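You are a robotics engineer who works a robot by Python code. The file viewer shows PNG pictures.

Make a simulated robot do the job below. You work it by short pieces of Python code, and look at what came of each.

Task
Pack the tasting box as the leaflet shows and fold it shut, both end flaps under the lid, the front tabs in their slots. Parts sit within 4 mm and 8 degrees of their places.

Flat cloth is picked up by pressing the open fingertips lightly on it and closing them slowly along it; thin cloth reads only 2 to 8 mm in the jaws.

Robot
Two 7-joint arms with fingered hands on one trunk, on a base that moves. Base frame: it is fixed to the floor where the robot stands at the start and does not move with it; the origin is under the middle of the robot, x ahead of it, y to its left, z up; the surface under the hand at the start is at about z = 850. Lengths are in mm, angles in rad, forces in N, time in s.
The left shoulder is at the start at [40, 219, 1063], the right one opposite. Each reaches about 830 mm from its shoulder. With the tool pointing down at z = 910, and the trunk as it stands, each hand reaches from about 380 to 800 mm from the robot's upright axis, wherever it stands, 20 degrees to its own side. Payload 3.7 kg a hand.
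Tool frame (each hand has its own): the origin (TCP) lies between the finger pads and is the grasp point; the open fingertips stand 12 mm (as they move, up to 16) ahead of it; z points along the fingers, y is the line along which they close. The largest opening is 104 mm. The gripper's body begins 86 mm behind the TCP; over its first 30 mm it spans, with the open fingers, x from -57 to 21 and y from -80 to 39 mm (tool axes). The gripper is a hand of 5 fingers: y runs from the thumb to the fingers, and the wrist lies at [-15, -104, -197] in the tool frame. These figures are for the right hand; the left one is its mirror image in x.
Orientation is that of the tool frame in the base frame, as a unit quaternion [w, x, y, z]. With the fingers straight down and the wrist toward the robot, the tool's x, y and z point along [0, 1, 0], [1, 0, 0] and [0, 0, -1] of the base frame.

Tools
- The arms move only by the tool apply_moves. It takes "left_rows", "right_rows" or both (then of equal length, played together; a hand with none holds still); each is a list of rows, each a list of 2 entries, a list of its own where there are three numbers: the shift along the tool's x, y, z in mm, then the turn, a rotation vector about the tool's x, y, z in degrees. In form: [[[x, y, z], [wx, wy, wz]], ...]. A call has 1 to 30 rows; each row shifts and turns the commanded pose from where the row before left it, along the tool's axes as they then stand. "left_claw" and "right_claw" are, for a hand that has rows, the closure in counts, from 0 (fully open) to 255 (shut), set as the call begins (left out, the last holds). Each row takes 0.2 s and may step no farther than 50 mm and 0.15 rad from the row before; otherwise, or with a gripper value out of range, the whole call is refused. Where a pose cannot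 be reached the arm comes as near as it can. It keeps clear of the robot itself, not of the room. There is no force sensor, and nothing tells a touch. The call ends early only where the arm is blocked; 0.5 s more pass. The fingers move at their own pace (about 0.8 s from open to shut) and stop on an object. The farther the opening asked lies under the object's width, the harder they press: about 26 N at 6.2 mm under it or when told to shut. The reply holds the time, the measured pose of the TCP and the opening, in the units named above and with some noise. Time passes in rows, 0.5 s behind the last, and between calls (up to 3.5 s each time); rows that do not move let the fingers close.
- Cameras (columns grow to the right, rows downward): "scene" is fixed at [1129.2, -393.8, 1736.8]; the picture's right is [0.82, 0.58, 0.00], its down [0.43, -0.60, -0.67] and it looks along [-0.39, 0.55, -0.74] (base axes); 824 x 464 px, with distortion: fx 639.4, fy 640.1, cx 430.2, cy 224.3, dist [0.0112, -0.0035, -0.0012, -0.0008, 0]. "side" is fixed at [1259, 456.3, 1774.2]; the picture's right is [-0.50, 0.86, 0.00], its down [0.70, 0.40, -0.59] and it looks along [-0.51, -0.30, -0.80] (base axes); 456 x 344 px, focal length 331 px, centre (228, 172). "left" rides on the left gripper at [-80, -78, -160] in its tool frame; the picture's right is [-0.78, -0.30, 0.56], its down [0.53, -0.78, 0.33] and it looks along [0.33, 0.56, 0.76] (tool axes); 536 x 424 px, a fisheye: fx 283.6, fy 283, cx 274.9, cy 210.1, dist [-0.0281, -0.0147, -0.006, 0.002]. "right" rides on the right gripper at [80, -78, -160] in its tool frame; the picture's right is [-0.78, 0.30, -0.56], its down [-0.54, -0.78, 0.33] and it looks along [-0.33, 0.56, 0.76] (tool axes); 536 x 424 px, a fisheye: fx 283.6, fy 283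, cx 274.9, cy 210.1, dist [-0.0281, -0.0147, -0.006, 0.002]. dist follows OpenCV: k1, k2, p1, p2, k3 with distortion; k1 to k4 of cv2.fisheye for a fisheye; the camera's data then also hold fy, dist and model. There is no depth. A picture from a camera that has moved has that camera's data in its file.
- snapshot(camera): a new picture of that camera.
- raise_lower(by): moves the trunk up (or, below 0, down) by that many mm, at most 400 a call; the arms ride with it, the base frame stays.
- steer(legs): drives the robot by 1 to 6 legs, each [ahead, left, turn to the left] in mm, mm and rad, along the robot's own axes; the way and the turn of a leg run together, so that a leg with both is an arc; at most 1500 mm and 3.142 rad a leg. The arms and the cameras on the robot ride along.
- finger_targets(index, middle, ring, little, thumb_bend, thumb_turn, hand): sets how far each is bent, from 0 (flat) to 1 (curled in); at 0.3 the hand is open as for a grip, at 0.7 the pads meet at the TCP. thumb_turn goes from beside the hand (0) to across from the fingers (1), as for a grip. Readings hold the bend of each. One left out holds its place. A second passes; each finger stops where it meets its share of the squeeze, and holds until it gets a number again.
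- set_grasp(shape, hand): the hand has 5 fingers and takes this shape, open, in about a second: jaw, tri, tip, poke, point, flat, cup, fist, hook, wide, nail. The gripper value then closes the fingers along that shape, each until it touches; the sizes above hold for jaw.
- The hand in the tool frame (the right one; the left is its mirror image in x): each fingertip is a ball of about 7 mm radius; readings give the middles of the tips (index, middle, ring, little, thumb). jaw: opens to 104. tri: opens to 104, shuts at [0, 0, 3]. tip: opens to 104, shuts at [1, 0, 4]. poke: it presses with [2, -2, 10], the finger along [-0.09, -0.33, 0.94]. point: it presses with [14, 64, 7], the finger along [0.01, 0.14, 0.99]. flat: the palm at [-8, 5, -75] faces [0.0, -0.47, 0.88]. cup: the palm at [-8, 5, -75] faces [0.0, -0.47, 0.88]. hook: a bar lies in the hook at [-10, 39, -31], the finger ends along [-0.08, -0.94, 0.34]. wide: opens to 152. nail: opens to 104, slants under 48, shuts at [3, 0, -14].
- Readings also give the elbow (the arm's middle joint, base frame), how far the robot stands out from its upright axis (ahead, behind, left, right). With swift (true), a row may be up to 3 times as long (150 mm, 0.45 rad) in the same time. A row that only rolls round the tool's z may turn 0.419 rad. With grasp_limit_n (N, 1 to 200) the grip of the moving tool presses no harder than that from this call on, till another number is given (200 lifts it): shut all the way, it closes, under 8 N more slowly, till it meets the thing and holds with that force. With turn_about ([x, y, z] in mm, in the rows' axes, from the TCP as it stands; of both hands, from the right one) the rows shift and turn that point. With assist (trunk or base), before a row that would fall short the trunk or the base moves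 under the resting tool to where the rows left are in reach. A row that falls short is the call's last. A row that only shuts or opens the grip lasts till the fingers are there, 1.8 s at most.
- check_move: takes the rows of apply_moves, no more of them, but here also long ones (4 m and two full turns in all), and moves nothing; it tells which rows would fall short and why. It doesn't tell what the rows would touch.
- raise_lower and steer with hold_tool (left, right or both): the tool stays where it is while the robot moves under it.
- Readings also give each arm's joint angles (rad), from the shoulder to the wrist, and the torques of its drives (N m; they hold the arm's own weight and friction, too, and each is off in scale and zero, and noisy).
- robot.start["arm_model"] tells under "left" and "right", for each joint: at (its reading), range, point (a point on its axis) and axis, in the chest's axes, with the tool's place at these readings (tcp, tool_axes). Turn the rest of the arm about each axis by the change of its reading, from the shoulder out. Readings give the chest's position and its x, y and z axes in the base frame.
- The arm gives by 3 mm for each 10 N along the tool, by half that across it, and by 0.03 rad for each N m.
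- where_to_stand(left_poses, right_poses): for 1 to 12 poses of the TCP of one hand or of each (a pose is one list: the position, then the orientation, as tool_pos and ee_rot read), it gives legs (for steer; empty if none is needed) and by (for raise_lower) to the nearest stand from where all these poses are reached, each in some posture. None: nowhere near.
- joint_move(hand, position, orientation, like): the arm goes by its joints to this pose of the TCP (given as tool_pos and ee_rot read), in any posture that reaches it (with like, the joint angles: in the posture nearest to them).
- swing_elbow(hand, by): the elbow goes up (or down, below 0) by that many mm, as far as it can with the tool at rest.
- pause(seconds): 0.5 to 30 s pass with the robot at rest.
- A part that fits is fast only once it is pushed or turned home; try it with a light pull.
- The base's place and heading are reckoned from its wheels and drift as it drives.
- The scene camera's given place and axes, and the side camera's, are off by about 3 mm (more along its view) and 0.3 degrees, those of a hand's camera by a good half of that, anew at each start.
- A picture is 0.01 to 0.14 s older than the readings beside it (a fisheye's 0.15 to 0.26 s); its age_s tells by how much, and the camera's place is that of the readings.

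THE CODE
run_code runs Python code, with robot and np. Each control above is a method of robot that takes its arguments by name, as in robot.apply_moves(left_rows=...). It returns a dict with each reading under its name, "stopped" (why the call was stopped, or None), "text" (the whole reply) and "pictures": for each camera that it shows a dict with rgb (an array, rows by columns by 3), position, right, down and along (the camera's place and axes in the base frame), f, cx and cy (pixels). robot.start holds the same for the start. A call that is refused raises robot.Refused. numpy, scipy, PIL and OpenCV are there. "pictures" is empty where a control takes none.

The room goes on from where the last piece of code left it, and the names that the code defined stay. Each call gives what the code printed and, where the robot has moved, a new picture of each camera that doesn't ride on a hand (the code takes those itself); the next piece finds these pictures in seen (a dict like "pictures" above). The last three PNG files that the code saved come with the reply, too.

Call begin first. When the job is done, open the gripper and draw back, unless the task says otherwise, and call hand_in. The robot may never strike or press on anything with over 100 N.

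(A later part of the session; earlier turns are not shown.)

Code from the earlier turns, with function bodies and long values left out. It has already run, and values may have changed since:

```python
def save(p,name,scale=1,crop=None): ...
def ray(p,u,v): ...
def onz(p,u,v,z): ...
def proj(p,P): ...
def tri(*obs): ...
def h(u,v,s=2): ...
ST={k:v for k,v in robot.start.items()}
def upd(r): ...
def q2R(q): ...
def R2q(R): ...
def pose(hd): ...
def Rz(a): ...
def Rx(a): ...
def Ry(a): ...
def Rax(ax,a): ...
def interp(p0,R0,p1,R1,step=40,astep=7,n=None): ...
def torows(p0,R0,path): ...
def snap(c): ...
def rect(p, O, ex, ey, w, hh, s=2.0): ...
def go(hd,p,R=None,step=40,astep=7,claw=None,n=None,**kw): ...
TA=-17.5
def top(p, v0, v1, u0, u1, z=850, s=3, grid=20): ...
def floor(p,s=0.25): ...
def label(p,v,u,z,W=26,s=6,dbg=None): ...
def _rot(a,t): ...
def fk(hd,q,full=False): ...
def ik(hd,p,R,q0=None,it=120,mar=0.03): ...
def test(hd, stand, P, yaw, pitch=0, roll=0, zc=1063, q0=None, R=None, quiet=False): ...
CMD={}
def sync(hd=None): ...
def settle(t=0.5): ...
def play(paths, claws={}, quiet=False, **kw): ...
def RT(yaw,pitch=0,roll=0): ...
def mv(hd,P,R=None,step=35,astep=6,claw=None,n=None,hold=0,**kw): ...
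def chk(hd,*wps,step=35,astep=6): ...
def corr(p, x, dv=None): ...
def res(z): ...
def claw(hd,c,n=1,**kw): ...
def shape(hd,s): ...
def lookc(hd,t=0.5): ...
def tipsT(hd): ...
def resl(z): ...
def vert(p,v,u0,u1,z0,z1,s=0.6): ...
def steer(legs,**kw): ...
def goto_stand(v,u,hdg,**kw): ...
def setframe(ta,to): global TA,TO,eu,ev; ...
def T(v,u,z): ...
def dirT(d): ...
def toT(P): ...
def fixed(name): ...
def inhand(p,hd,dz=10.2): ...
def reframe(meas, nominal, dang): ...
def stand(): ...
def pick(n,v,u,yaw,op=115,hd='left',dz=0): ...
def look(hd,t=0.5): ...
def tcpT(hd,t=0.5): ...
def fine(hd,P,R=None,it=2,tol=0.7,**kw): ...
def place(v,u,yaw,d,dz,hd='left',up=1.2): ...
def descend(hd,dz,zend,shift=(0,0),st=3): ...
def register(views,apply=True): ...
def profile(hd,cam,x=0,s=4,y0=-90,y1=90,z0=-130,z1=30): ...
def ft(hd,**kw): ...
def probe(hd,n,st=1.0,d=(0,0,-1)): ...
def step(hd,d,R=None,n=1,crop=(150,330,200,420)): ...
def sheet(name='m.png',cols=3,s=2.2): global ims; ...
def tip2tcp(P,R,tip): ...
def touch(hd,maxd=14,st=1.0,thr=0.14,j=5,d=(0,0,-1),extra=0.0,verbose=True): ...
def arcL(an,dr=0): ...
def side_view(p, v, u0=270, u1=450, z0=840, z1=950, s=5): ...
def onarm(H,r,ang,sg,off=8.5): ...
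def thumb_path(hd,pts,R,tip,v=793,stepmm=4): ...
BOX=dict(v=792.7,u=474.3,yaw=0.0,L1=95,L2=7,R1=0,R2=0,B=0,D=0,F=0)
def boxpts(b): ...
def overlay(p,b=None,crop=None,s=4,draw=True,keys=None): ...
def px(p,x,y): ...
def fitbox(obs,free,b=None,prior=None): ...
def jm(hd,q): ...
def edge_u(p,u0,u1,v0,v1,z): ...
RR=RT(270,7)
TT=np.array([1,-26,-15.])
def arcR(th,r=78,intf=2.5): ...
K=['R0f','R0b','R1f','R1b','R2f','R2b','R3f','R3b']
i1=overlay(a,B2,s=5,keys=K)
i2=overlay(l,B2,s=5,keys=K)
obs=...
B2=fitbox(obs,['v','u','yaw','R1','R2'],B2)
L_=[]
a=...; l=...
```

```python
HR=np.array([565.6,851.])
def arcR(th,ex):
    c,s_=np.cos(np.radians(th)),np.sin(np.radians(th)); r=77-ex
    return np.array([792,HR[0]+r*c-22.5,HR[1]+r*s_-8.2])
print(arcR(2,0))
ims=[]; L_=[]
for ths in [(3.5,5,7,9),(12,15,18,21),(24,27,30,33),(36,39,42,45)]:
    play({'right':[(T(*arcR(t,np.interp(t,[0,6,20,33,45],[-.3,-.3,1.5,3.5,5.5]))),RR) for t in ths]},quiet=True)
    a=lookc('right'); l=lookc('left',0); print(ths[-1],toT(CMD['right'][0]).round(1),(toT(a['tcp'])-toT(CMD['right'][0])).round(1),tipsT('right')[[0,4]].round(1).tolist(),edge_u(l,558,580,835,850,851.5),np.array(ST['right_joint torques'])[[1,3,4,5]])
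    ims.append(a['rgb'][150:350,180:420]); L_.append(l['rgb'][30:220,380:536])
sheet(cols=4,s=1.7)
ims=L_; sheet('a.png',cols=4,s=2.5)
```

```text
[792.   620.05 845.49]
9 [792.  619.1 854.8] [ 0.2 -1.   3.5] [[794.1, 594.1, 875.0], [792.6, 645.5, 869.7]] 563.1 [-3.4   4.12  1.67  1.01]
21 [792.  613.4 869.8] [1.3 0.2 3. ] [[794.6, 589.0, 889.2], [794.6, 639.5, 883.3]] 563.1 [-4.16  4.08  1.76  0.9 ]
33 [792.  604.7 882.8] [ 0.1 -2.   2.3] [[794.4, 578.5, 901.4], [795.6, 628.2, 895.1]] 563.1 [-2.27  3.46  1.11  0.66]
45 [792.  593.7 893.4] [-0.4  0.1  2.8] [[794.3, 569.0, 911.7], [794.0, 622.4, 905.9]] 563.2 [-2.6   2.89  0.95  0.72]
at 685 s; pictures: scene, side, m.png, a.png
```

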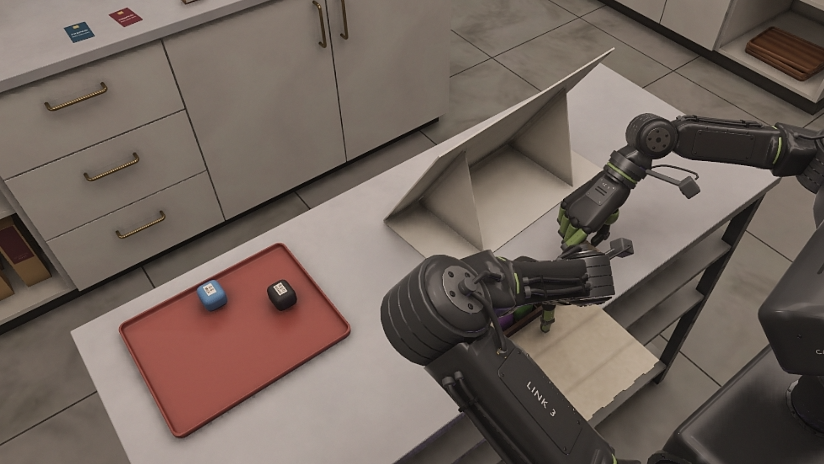

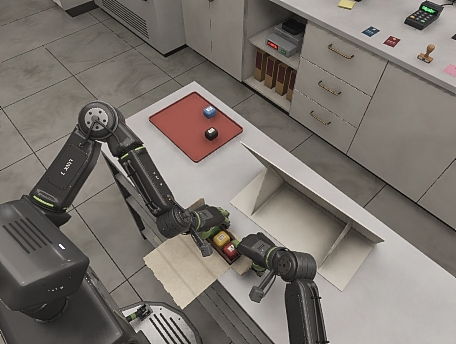

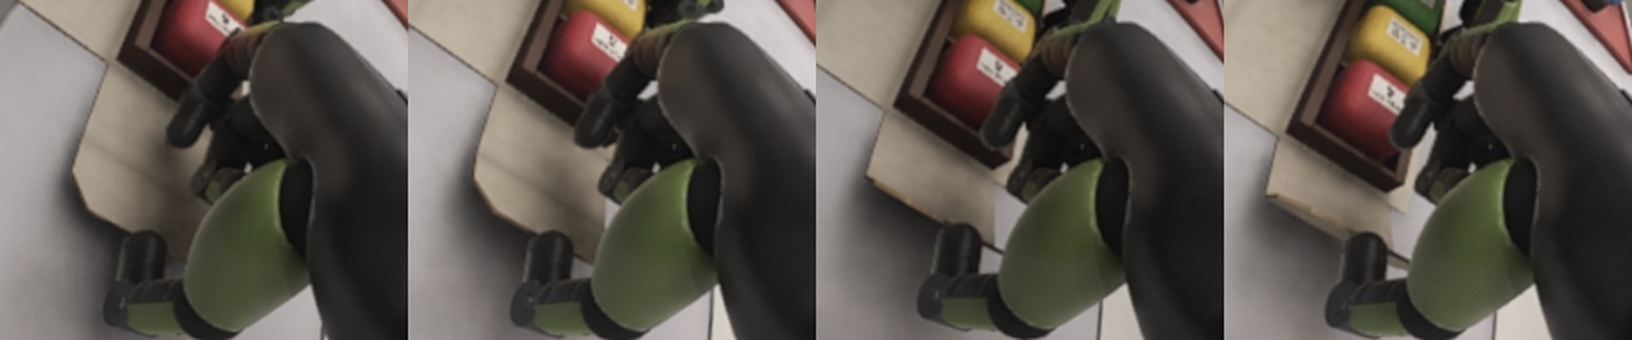

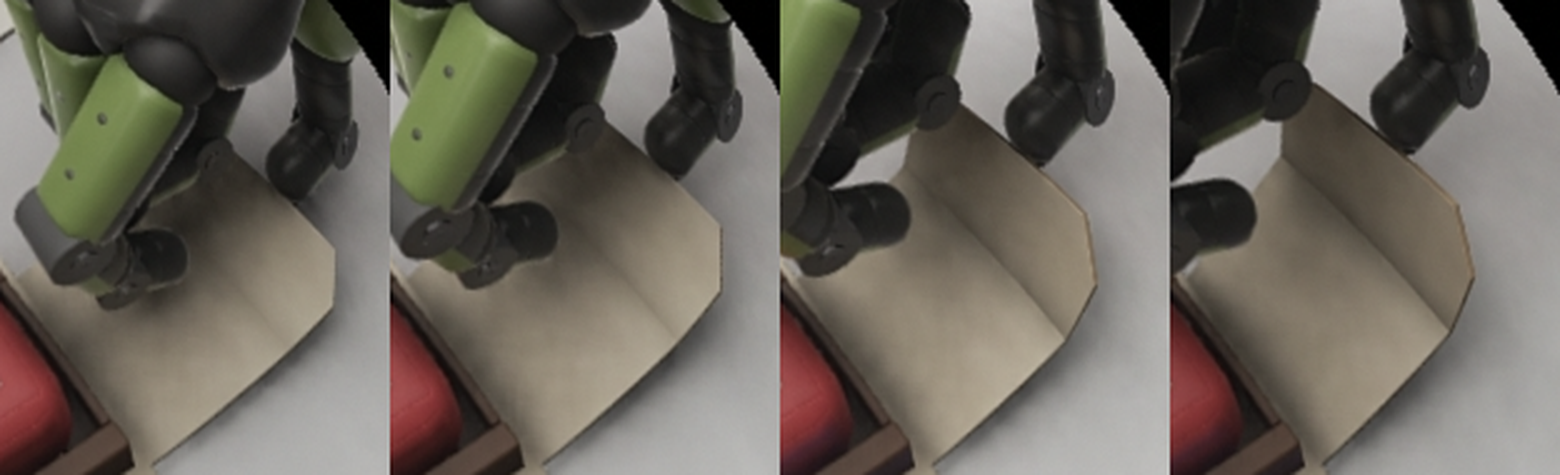

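```python
c=toT(CMD['right'][0])
play({'right':[(T(*(c+np.array([0,du,dz]))),RR) for du,dz in [(3,-.5),(7,-2),(12,-4),(18,-7),(25,-10),(35,-12),(45,-12)]]})
a=lookc('right'); l=lookc('left',0)
BOX['u']=468.8
B2=dict(BOX,R1=3,R2=28)
i1=overlay(a,B2,s=5,keys=K); i2=overlay(l,B2,s=5,keys=K)
save(i1,'a.png'); save(i2,'b.png')
```

```text
right T [792.2 636.8 882.1] err [ 0.2 -1.9  0.7] aerr [-0.2 -0.1 -0.1] w 36.9
crop (199, 169, 308, 297) 5
crop (371, 68, 528, 231) 5
at 687 s; pictures: scene, side, a.png, b.png
```

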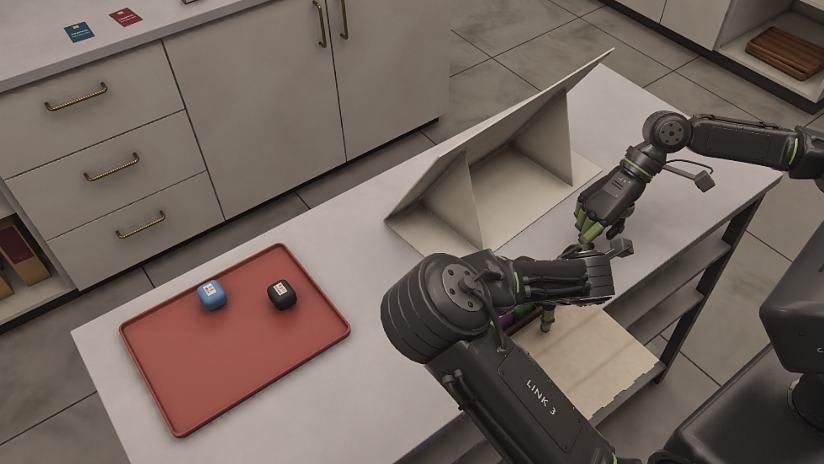

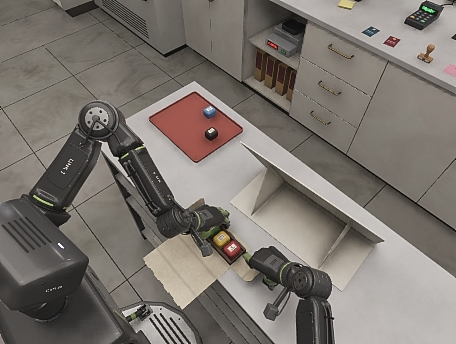

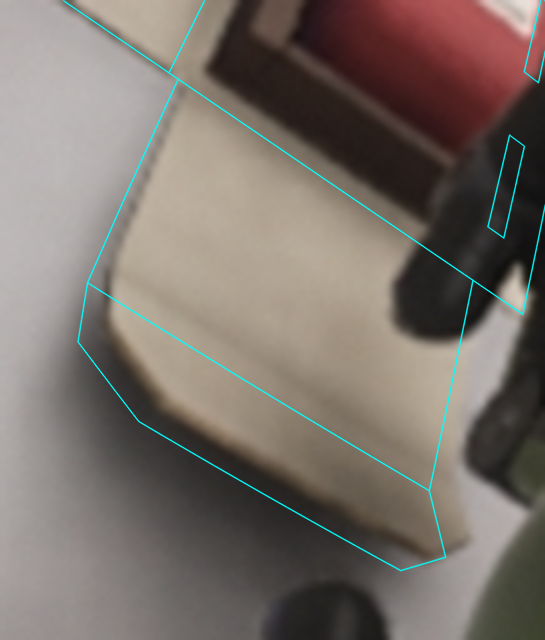

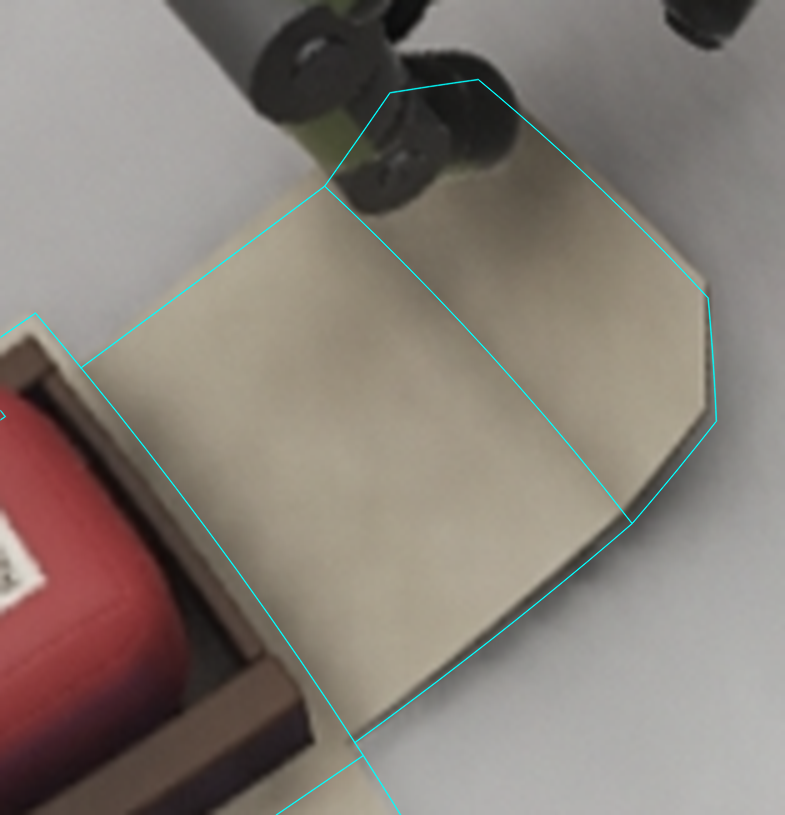

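```python
obs=[(a,'R1b',112,274),(a,'R2b',108,320),(a,'R3b',162,404),(a,'R3f',437,557),(a,'R2f',469,540),(a,'R0b',180,84),(l,'R1b',626,515),(l,'R2b',705,408),(l,'R3b',705,282),(l,'R0b',351,741),(l,'R0f',80,362),(l,'R1f',322,174)]
B2=fitbox(obs,['v','u','yaw','R1','R2'],B2)
P_=boxpts(B2); print(P_['R1b'],P_['R3b'],P_['R3f']); BOX.update(B2)
RR2=RT(270,18)
for P in [(792,660,858),(792,640,858),(792,610,895),(792,545,912)]:
    c=tip2tcp(P,RR2,TT); test('right',stand(),tuple(c.round()),0,R=Rz(-TA)@RR2,q0=np.array(ST['right_joint angles']))
    print('index',(c+dirT(RR2@np.array([2,26,-14.]))).round(),'idx knuckle',(c+dirT(RR2@np.array([2,60,-40.]))).round())
```

```text
{'v': 792.2, 'u': 468.5, 'yaw': -0.3, 'L1': 85.5, 'L2': 2, 'R1': 6.9, 'R2': 29.0, 'B': 0, 'D': 0, 'F': 0} res [-2.  -0.3 -1.8  0.6  0.6 -1.2 -1.8 -1.  -0.2  0.8  0.6 -0.9  0.2 -1.   1.  -0.8 -1.1 -1.1 -0.8 -0.6 -0.8  0.3 -1.2 -0.8]
[827.25 612.07 856.83] [816.38 636.1  874.18] [769.78 636.35 874.18]
right (np.float64(791.0), np.float64(631.0), np.float64(852.0)) 0 0 OK  0.0 0.0 [ 1.17  1.08 -1.22  1.74  2.23 -1.08 -1.15] margin 0.63 5
index [793. 610. 873.] idx knuckle [793. 586. 908.]
right (np.float64(791.0), np.float64(611.0), np.float64(852.0)) 0 0 OK  0.0 0.0 [ 1.17  1.04 -1.23  1.77  2.2  -1.04 -1.1 ] margin 0.67 5
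index [793. 590. 873.] idx knuckle [793. 566. 908.]
right (np.float64(791.0), np.float64(581.0), np.float64(889.0)) 0 0 OK  0.0 0.0 [ 1.26  0.99 -1.23  1.81  2.17 -1.04 -0.95] margin 0.7 5
index [793. 560. 910.] idx knuckle [793. 536. 945.]
right (np.float64(791.0), np.float64(516.0), np.float64(906.0)) 0 0 OK  0.0 0.0 [ 1.34  0.84 -1.27  1.83  2.06 -0.96 -0.76] margin 0.68 4
index [793. 495. 927.] idx knuckle [793. 471. 962.]
at 687 s; pictures: none, as the robot has not moved
```

```python
RR2=RT(270,19); HR=np.array([563.8,851.])
def ballR(th,r=65): return HR+r*np.array([np.cos(np.radians(th)),np.sin(np.radians(th))])
mv('right',tip2tcp((792,668,880),RR2,TT),RR2,step=10,astep=4)
mv('right',tip2tcp((792,660,859),RR2,TT),RR2,step=6); print(tipsT('right')[[0,4]].round(1))
play({'right':thumb_path('right',[(642,858.5),(631,858.5)],RR2,TT,v=792)})
a=lookc('right'); l=lookc('left',0); print(tipsT('right')[[0,4]].round(1)); ims=[l['rgb'][20:230,370:536]]
play({'right':thumb_path('right',[ballR(t) for t in range(9,26,4)],RR2,TT,v=792)})
a=lookc('right'); l=lookc('left',0); print(tipsT('right')[[0,4]].round(1)); ims+=[l['rgb'][20:230,370:536]]
play({'right':thumb_path('right',[ballR(t) for t in range(29,46,4)],RR2,TT,v=792)})
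a=lookc('right'); l=lookc('left',0); print(tipsT('right')[[0,4]].round(1)); ims+=[l['rgb'][20:230,370:536]]
sheet(s=3); save(np.hstack([l['rgb'],a['rgb']]),'a.png',1.5)
```

```text
right T [792.  638.3 875.1] err [ 1.  -0.2  0.8] aerr [-0.  -0.  -0.2] w 36.9
right T [791.5 628.4 856.6] err [ 0.5 -2.1  3.3] aerr [-0.  -0.  -0.1] w 36.9
[[793.7 608.4 878.7]
 [793.7 657.5 862.6]]
right T [789.9 600.  854.6] err [-1.1 -1.5  1.8] aerr [ 0.1 -0.  -0.1] w 37.4
[[792.1 580.  876.6]
 [791.  630.  860.3]]
right T [790.8 591.1 874.1] err [-0.2 -2.1  1.3] aerr [-0.1 -0.  -0.1] w 37.7
[[792.7 571.3 896.2]
 [791.6 621.3 879.6]]
right T [791.5 578.6 891.5] err [ 0.5 -1.7  0.3] aerr [-0.2 -0.  -0.1] w 37.1
[[793.7 558.8 913.7]
 [793.1 608.5 896.7]]
at 698 s; pictures: scene, side, m.png, a.png
```

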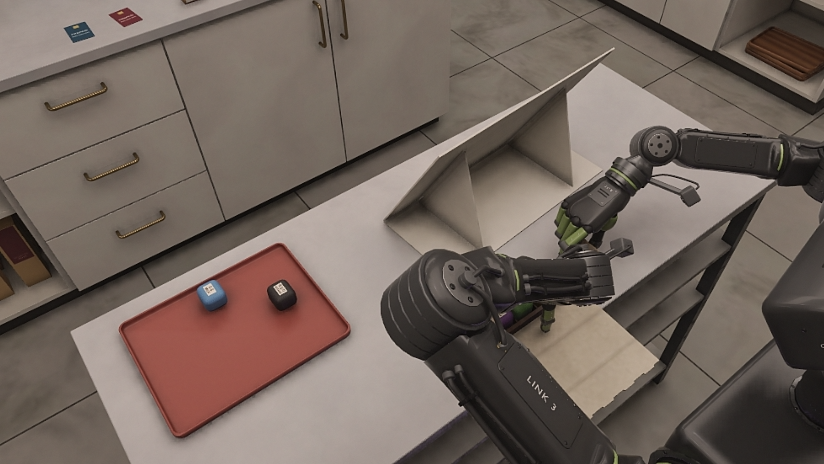

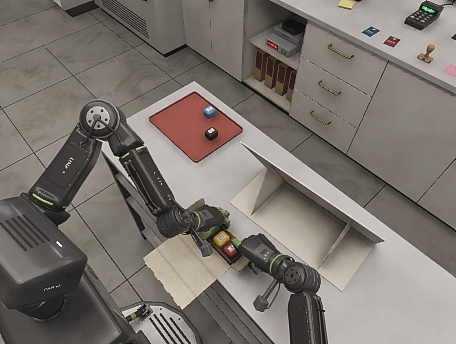

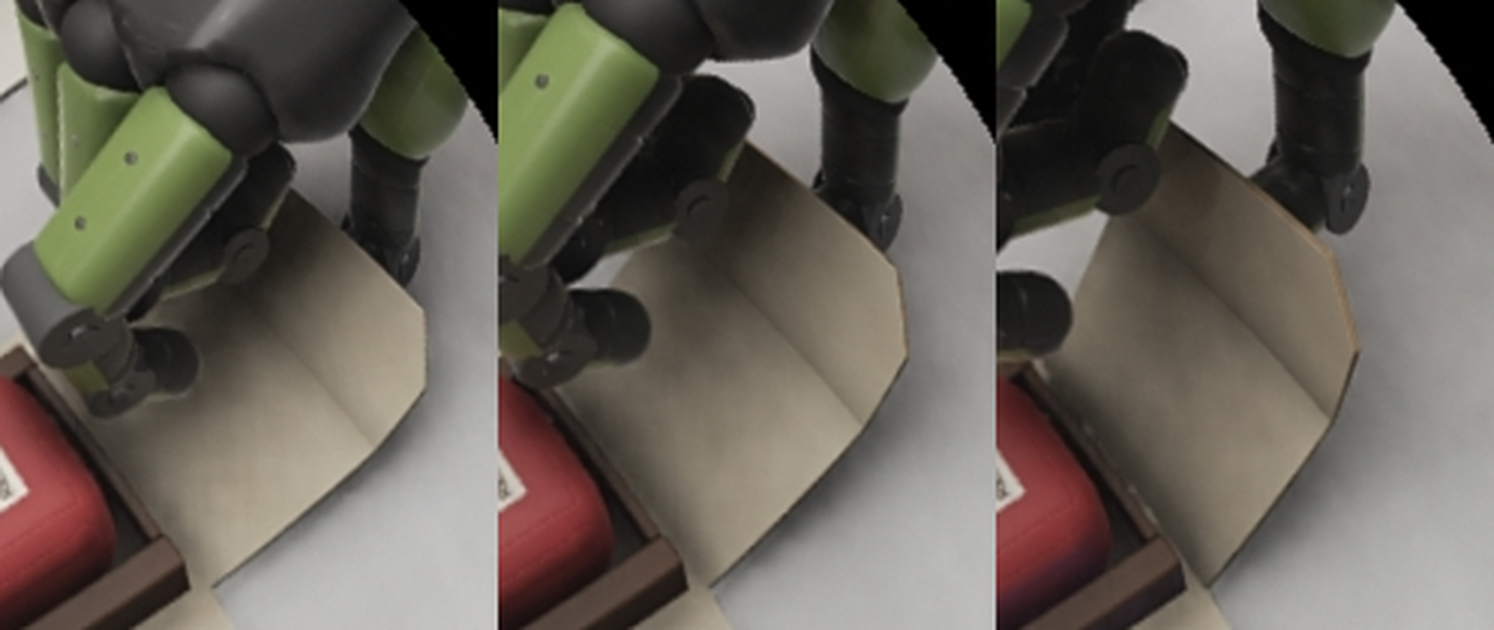

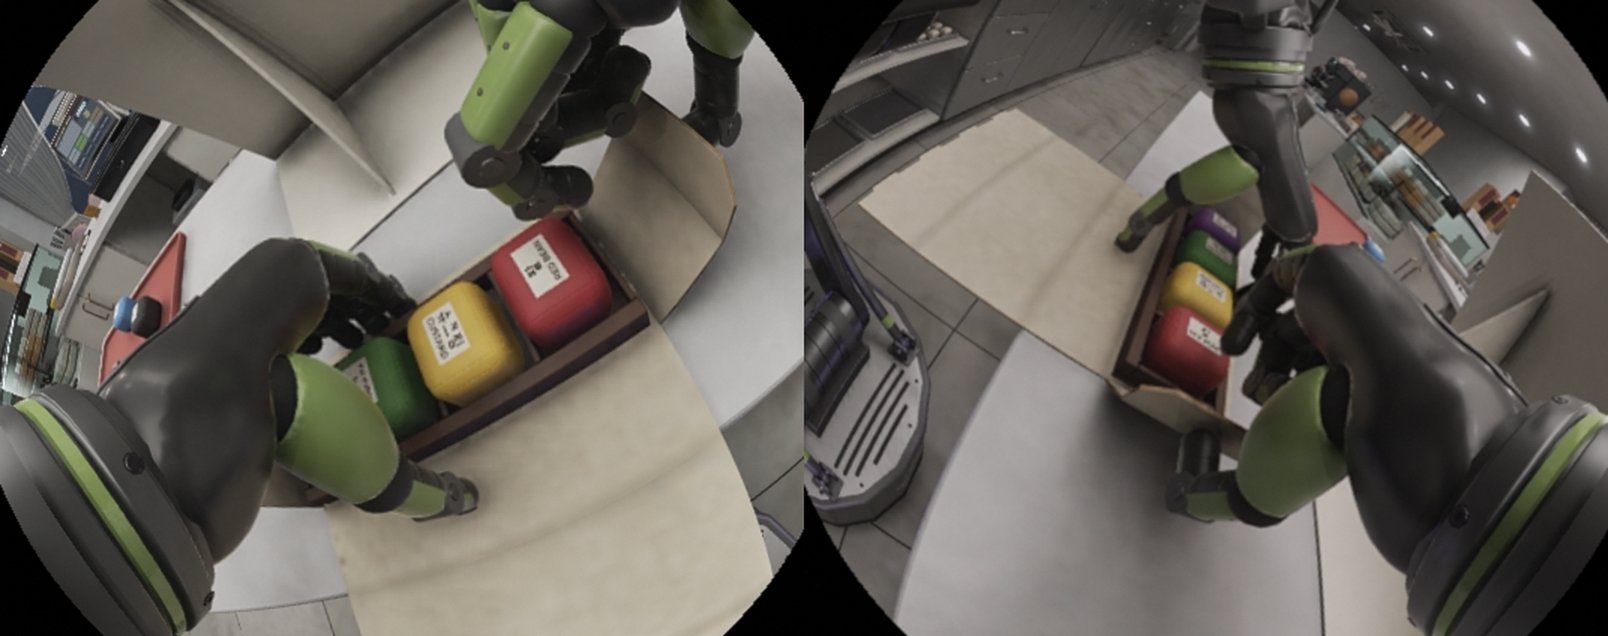

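```python
RL=CMD['left'][1]
mv('left',(801.5,458,872),step=3); mv('left',(801.5,458,950),step=15)
for P in [(860,400,960),(880,400,940),(900,400,930)]: test('left',stand(),P,180,0,q0=np.array(ST['left_joint angles']))
t=chk('left',((840,420,960),RT(180)),((885,400,940),RT(180)))
if 'every row' in t:
    mv('left',(840,420,960),RT(180)); mv('left',(885,400,940),RT(180))
l=lookc('left'); save(l,'a.png',2)
B2=dict(BOX,R1=45,R2=35); save(overlay(l,B2,s=5,keys=K),'b.png')
```

```text
left T [801.9 458.2 870.1] err [ 0.4  0.2 -1.9] aerr [ 0.   0.2 -0. ] w 85.0
left T [801.5 458.2 950.1] err [-0.   0.2  0.1] aerr [ 0.   0.2 -0.2] w 85.0
left (860, 400, 960) 180 0 OK  0.0 0.0 [ 2.2   0.52 -1.78  2.34  1.4  -1.42  1.83] margin 0.18 4
left (880, 400, 940) 180 0 OK  0.0 0.0 [ 2.18  0.49 -1.8   2.42  1.36 -1.43  1.94] margin 0.1 4
left (900, 400, 930) 180 0 OK  0.0 0.0 [ 2.19  0.46 -1.81  2.48  1.36 -1.44  2.04] margin 0.03 4
every row is in reach
left T [839.1 420.6 959.6] err [-0.9  0.6 -0.4] aerr [ 0.2  0.1 -0.1] w 85.0
left T [882.  400.7 940.7] err [-3.   0.7  0.7] aerr [ 0.   0.2 -0.1] w 85.0
crop (387, 35, 478, 158) 5
at 703 s; pictures: scene, side, a.png, b.png
```

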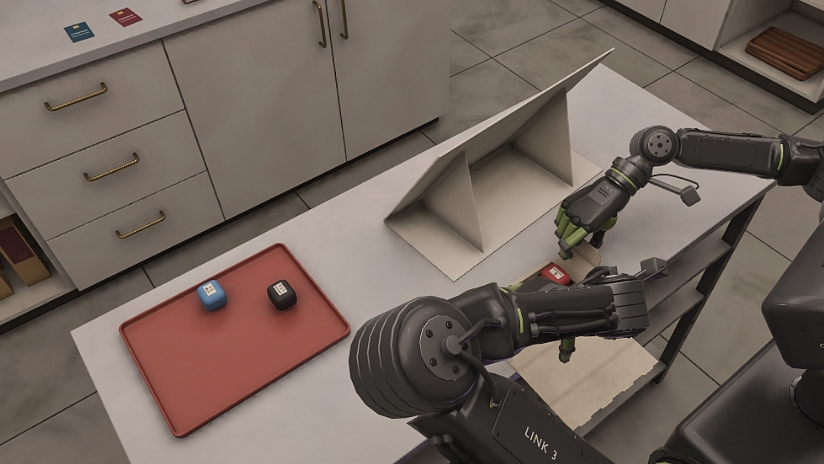

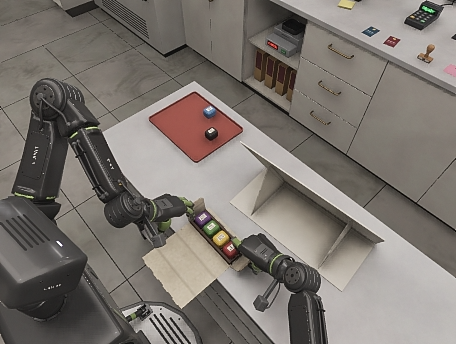

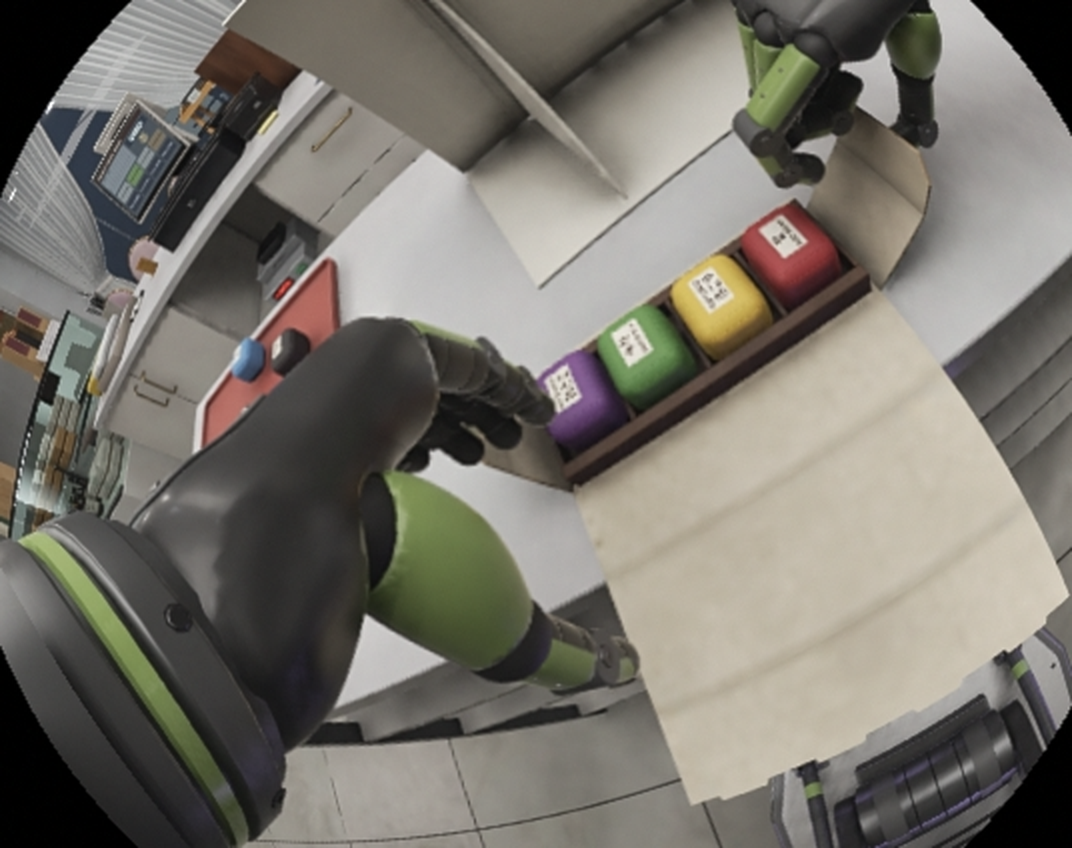

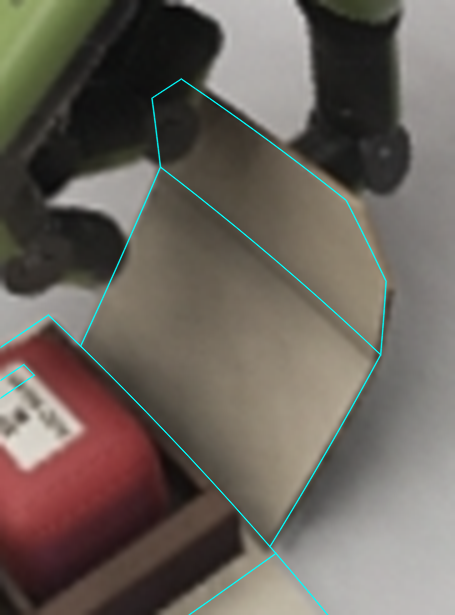

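```python
ims=[]
for ths,ang in [(range(49,78,4),77),(range(81,102,4),101)]:
    play({'right':thumb_path('right',[ballR(t) for t in ths],RR2,TT,v=792)})
    a=lookc('right'); l=lookc('left',0); print(tipsT('right')[[0,4]].round(1))
    ims.append(overlay(l,dict(BOX,R1=ang,R2=35),crop=(340,20,480,170),s=5))
sheet(cols=2,s=1); save(overlay(a,dict(BOX,R1=101,R2=35),s=4,keys=K),'a.png')
```

```text
right T [791.9 546.8 910.2] err [ 0.9 -2.2  1.6] aerr [-0.2 -0.  -0.1] w 37.5
[[794.1 526.7 932.3]
 [793.5 576.6 915.5]]
crop (340, 20, 480, 170) 5
right T [791.2 520.3 911.3] err [ 0.2 -1.6  2.2] aerr [-0.2 -0.  -0.1] w 37.4
[[793.5 500.4 933.5]
 [795.  550.1 917.8]]
crop (340, 20, 480, 170) 5
crop (153, 241, 316, 372) 4
at 711 s; pictures: scene, side, m.png, a.png
```

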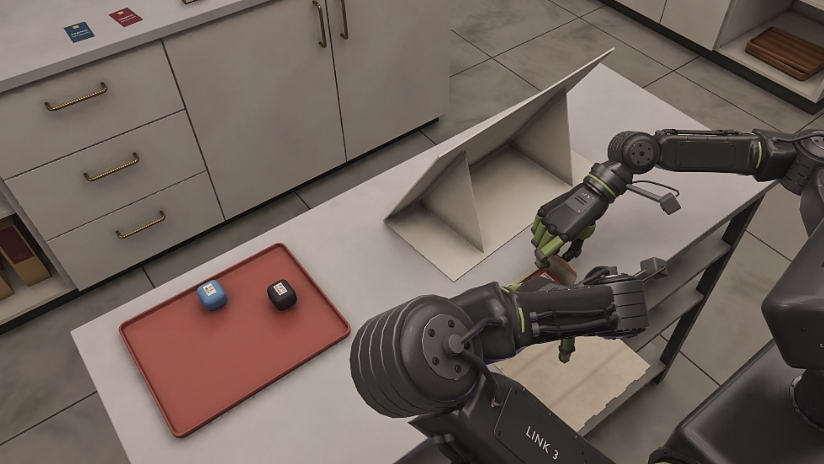

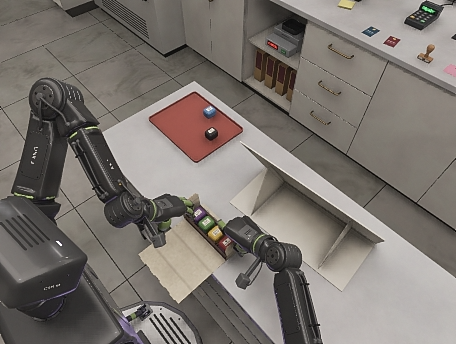

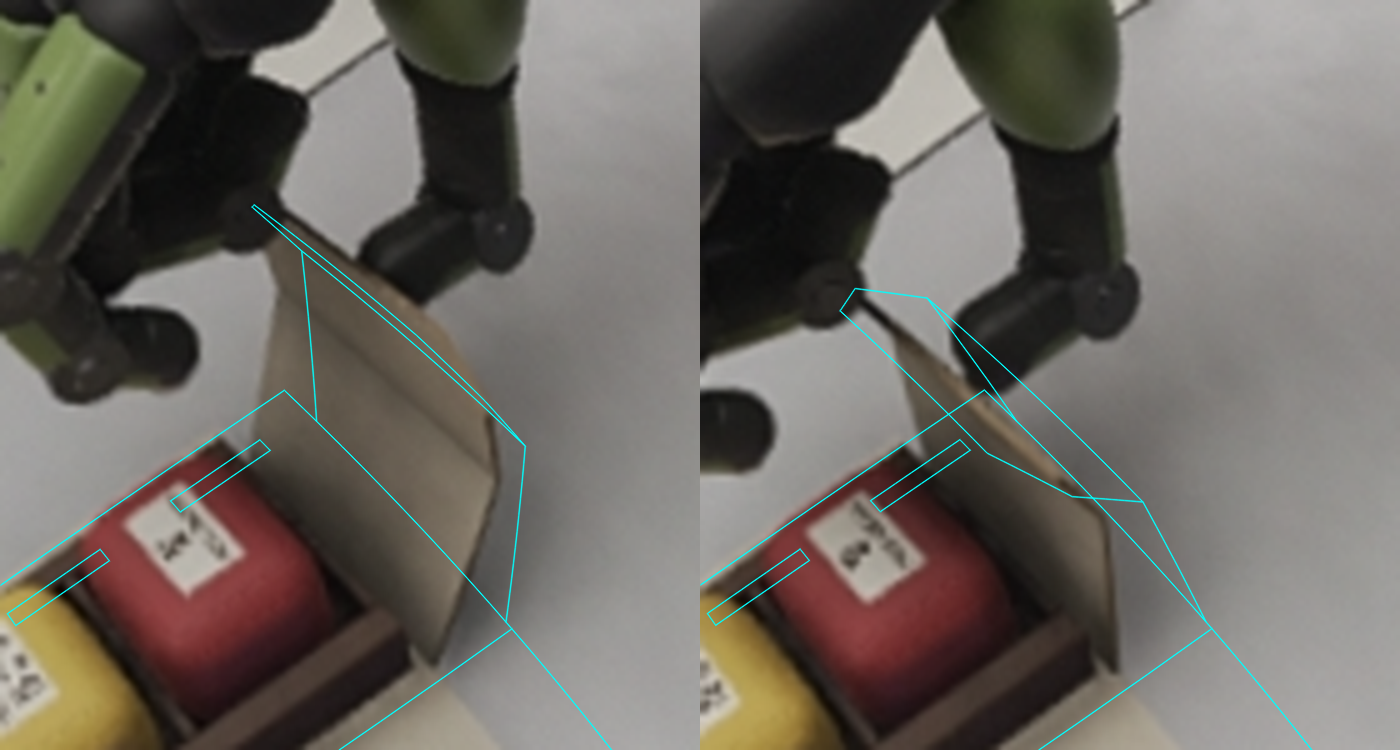

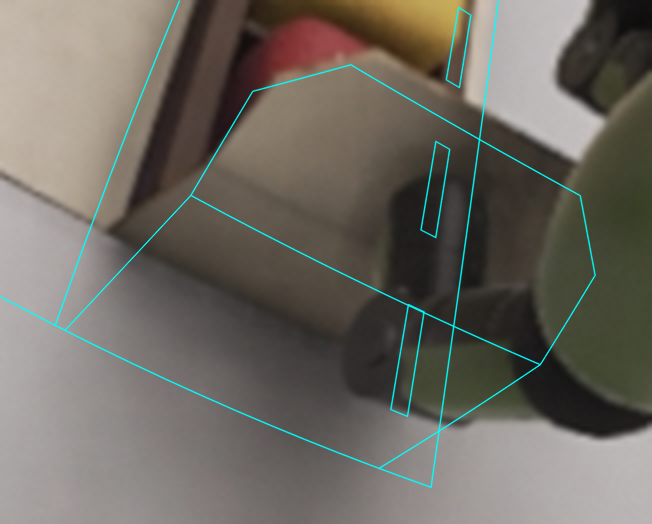

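```python
l['crop']=((340,20,480,170),5)
obs=[(l,'R0b',1117-700,673),(l,'R1b',1104-700,520),(l,'R1f',895-700,340),(a,'R0b',112,231),(a,'R1b',213,172),(a,'R2b',272,80),(a,'R3b',374,49)]
B2=fitbox(obs,['v','u','R1','R2'],dict(BOX,R1=90,R2=35,u=450))
save(overlay(l,B2,s=3),'a.png'); save(overlay(a,B2,s=3),'b.png')
```

```text
{'v': 790.7, 'u': 445.0, 'yaw': -0.3, 'L1': 85.5, 'L2': 2, 'R1': 80.8, 'R2': 39.2, 'B': 0, 'D': 0, 'F': 0} res [-0.6  1.1  1.1 -1.   0.5 -6.1 -1.  -0.5 -0.8 -1.8  0.9 -1.8  0.9  0.8]
crop (191, 60, 530, 420) 3
crop (0, 77, 325, 353) 3
at 711 s; pictures: a.png, b.png
```

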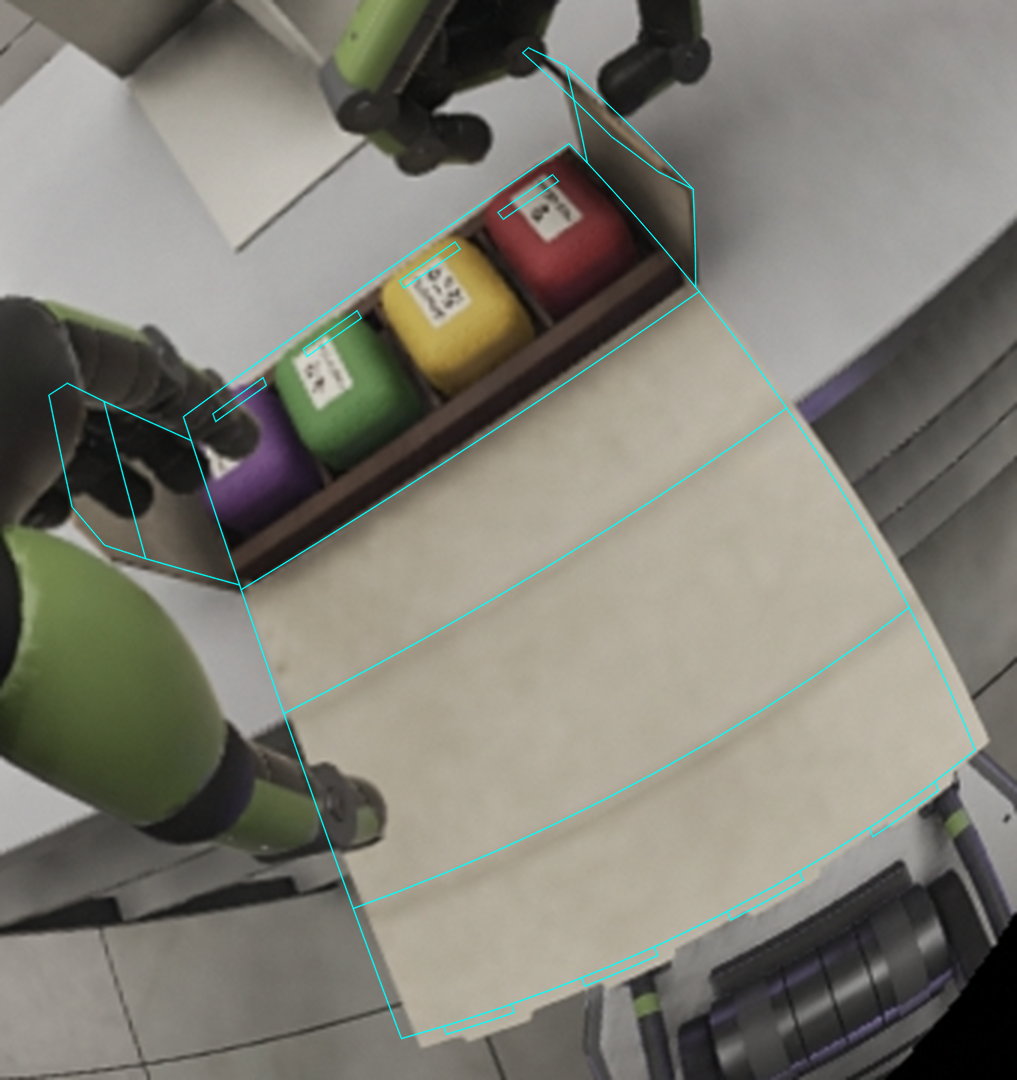

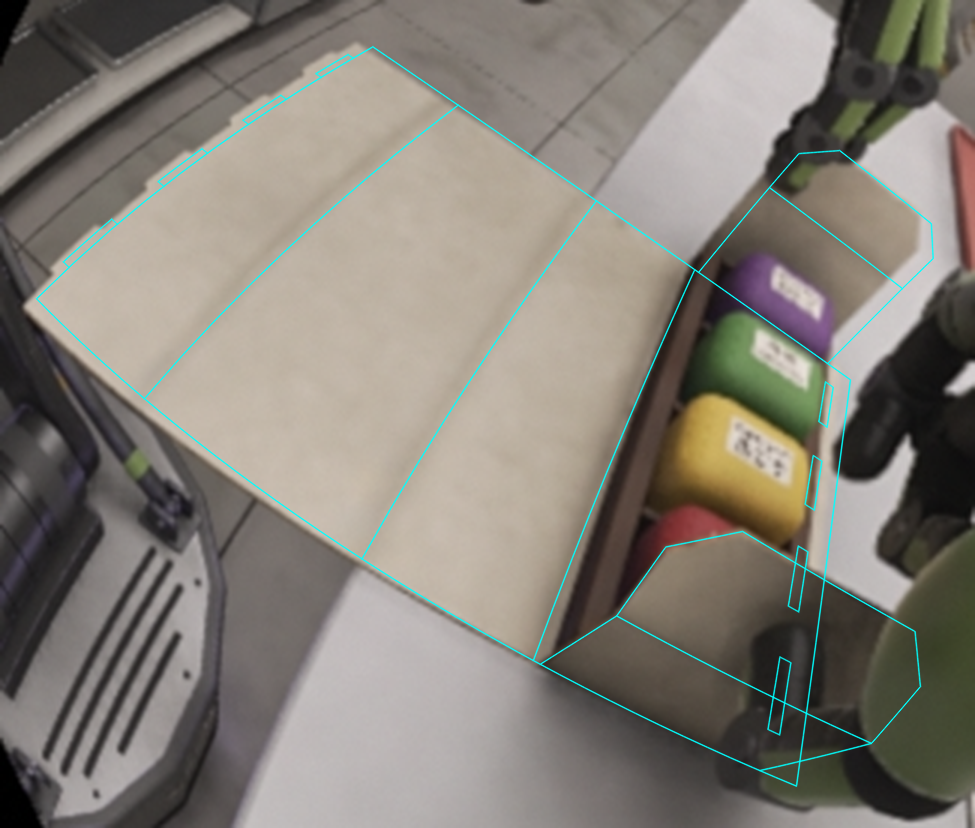

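```python
BOX.update(B2)
mv('left',(875,420,965),RT(180))
shape('left','poke'); claw('left',255,n=3); print(np.array(ST['left_fingertips']))
RLP=RT(172,6); TPL=[-1.5,1.5,2.8]
for P in [(862,420,900),(862,420,858)]:
    c=tip2tcp(P,RLP,TPL); test('left',stand(),tuple(c.round()),0,R=Rz(-TA)@RLP,q0=np.array(ST['left_joint angles']))
t=chk('left',(tip2tcp((862,420,900),RLP,TPL),RLP),(tip2tcp((862,420,858),RLP,TPL),RLP))
if 'every row' in t:
    mv('left',tip2tcp((864,420,905),RLP,TPL),RLP,step=20); mv('left',tip2tcp((862,420,866),RLP,TPL),RLP,step=10)
    print(tipsT('left')[0]); touch('left',maxd=12,thr=0.2)
l=lookc('left'); a=lookc('right',0); save(np.hstack([l['rgb'],a['rgb']]),'a.png',1.5)
```

```text
left T [871.3 422.2 963.7] err [-3.7  2.2 -1.3] aerr [-0. -0. -0.] w 85.0
[[ -2.4  -1.1   3.1]
 [  8.9  -4.3 -46.8]
 [ 25.3  -7.1 -54.5]
 [ 36.8  -8.3 -61.3]
 [ -4.8  -2.7 -40.9]]
left (np.float64(864.0), np.float64(418.0), np.float64(903.0)) 0 0 OK  0.0 0.0 [ 2.04  0.45 -1.88  2.45  1.04 -1.41  1.96] margin 0.06 4
left (np.float64(864.0), np.float64(418.0), np.float64(861.0)) 0 0 OK  0.0 0.0 [ 1.92  0.42 -1.95  2.45  0.87 -1.45  2.02] margin 0.06 4
every row is in reach
left T [864.2 416.7 905. ] err [-1.3 -1.5 -2.6] aerr [-0.2 -0.   0.1] w 0.0
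left T [862.6 420.8 866.3] err [-0.9  2.6 -2.3] aerr [-0.2  0.1  0.3] w 0.0
[862.54 423.76 863.72]
touch at cmd [863.6 418.3 861.6] base -0.43 [-0.36, -0.45, -0.5, -0.44, -0.45, -0.29, -0.17] tip [861.29 420.62 859.54]
at 722 s; pictures: scene, side, a.png
```

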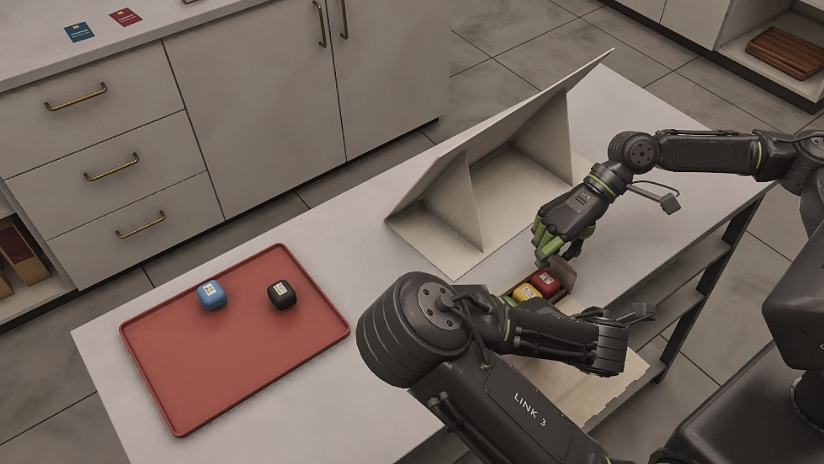

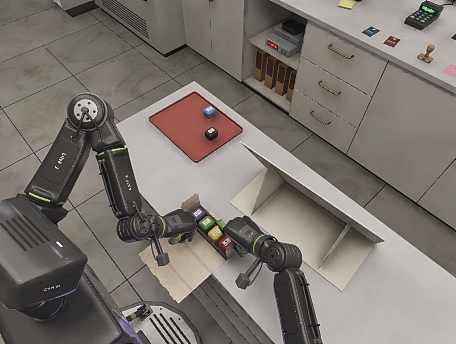

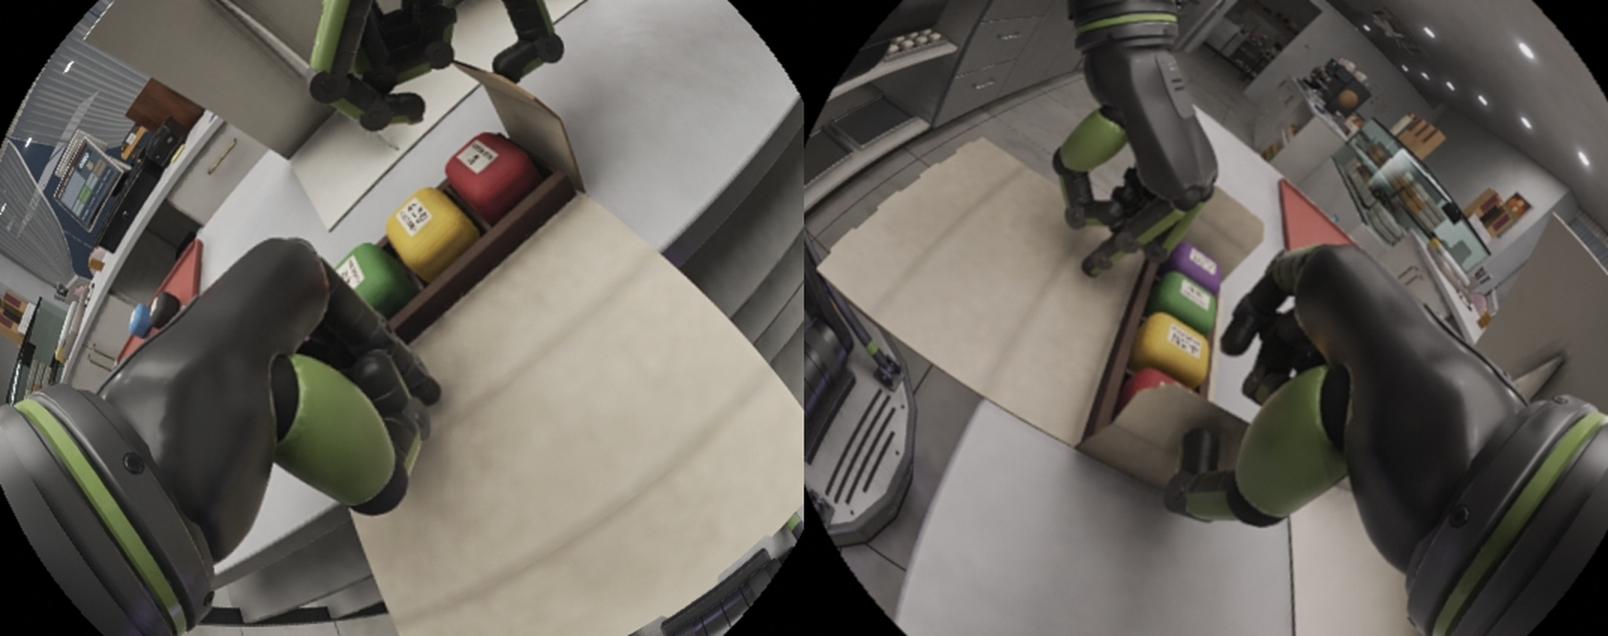

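```python
c=toT(CMD['left'][0]); mv('left',c+[0,0,-1.5],n=1)
HR=np.array([541.9,849.])
ims=[]
for ths,ang in [(range(85,94,4),93),(range(96,103,3),102)]:
    play({'right':thumb_path('right',[ballR(t,66) for t in ths],RR2,TT,v=791)})
    a=lookc('right'); l=lookc('left',0); print(tipsT('right')[[0,4]].round(1))
    ims.append(overlay(l,dict(BOX,R1=ang,R2=39),crop=(270,20,410,170),s=5))
sheet(cols=2,s=1); save(overlay(a,dict(BOX,R1=102,R2=39),s=4,keys=K),'a.png')
```

```text
left T [861.3 418.8 862. ] err [-2.3  0.5  1.9] aerr [0.1 0.3 0.1] w 0.0
right T [790.2 506.8 909.5] err [ 0.2 -2.2  0.3] aerr [-0.1  0.1 -0.2] w 37.1
[[793.3 488.  931.8]
 [792.9 537.5 914.7]]
crop (270, 20, 410, 170) 5
right T [790.3 497.3 909.6] err [ 0.3 -1.4  1.8] aerr [ 0.1 -0.1 -0.2] w 37.2
[[792.4 477.2 931.6]
 [791.1 526.5 916. ]]
crop (270, 20, 410, 170) 5
crop (153, 237, 316, 371) 4
at 726 s; pictures: scene, side, m.png, a.png
```

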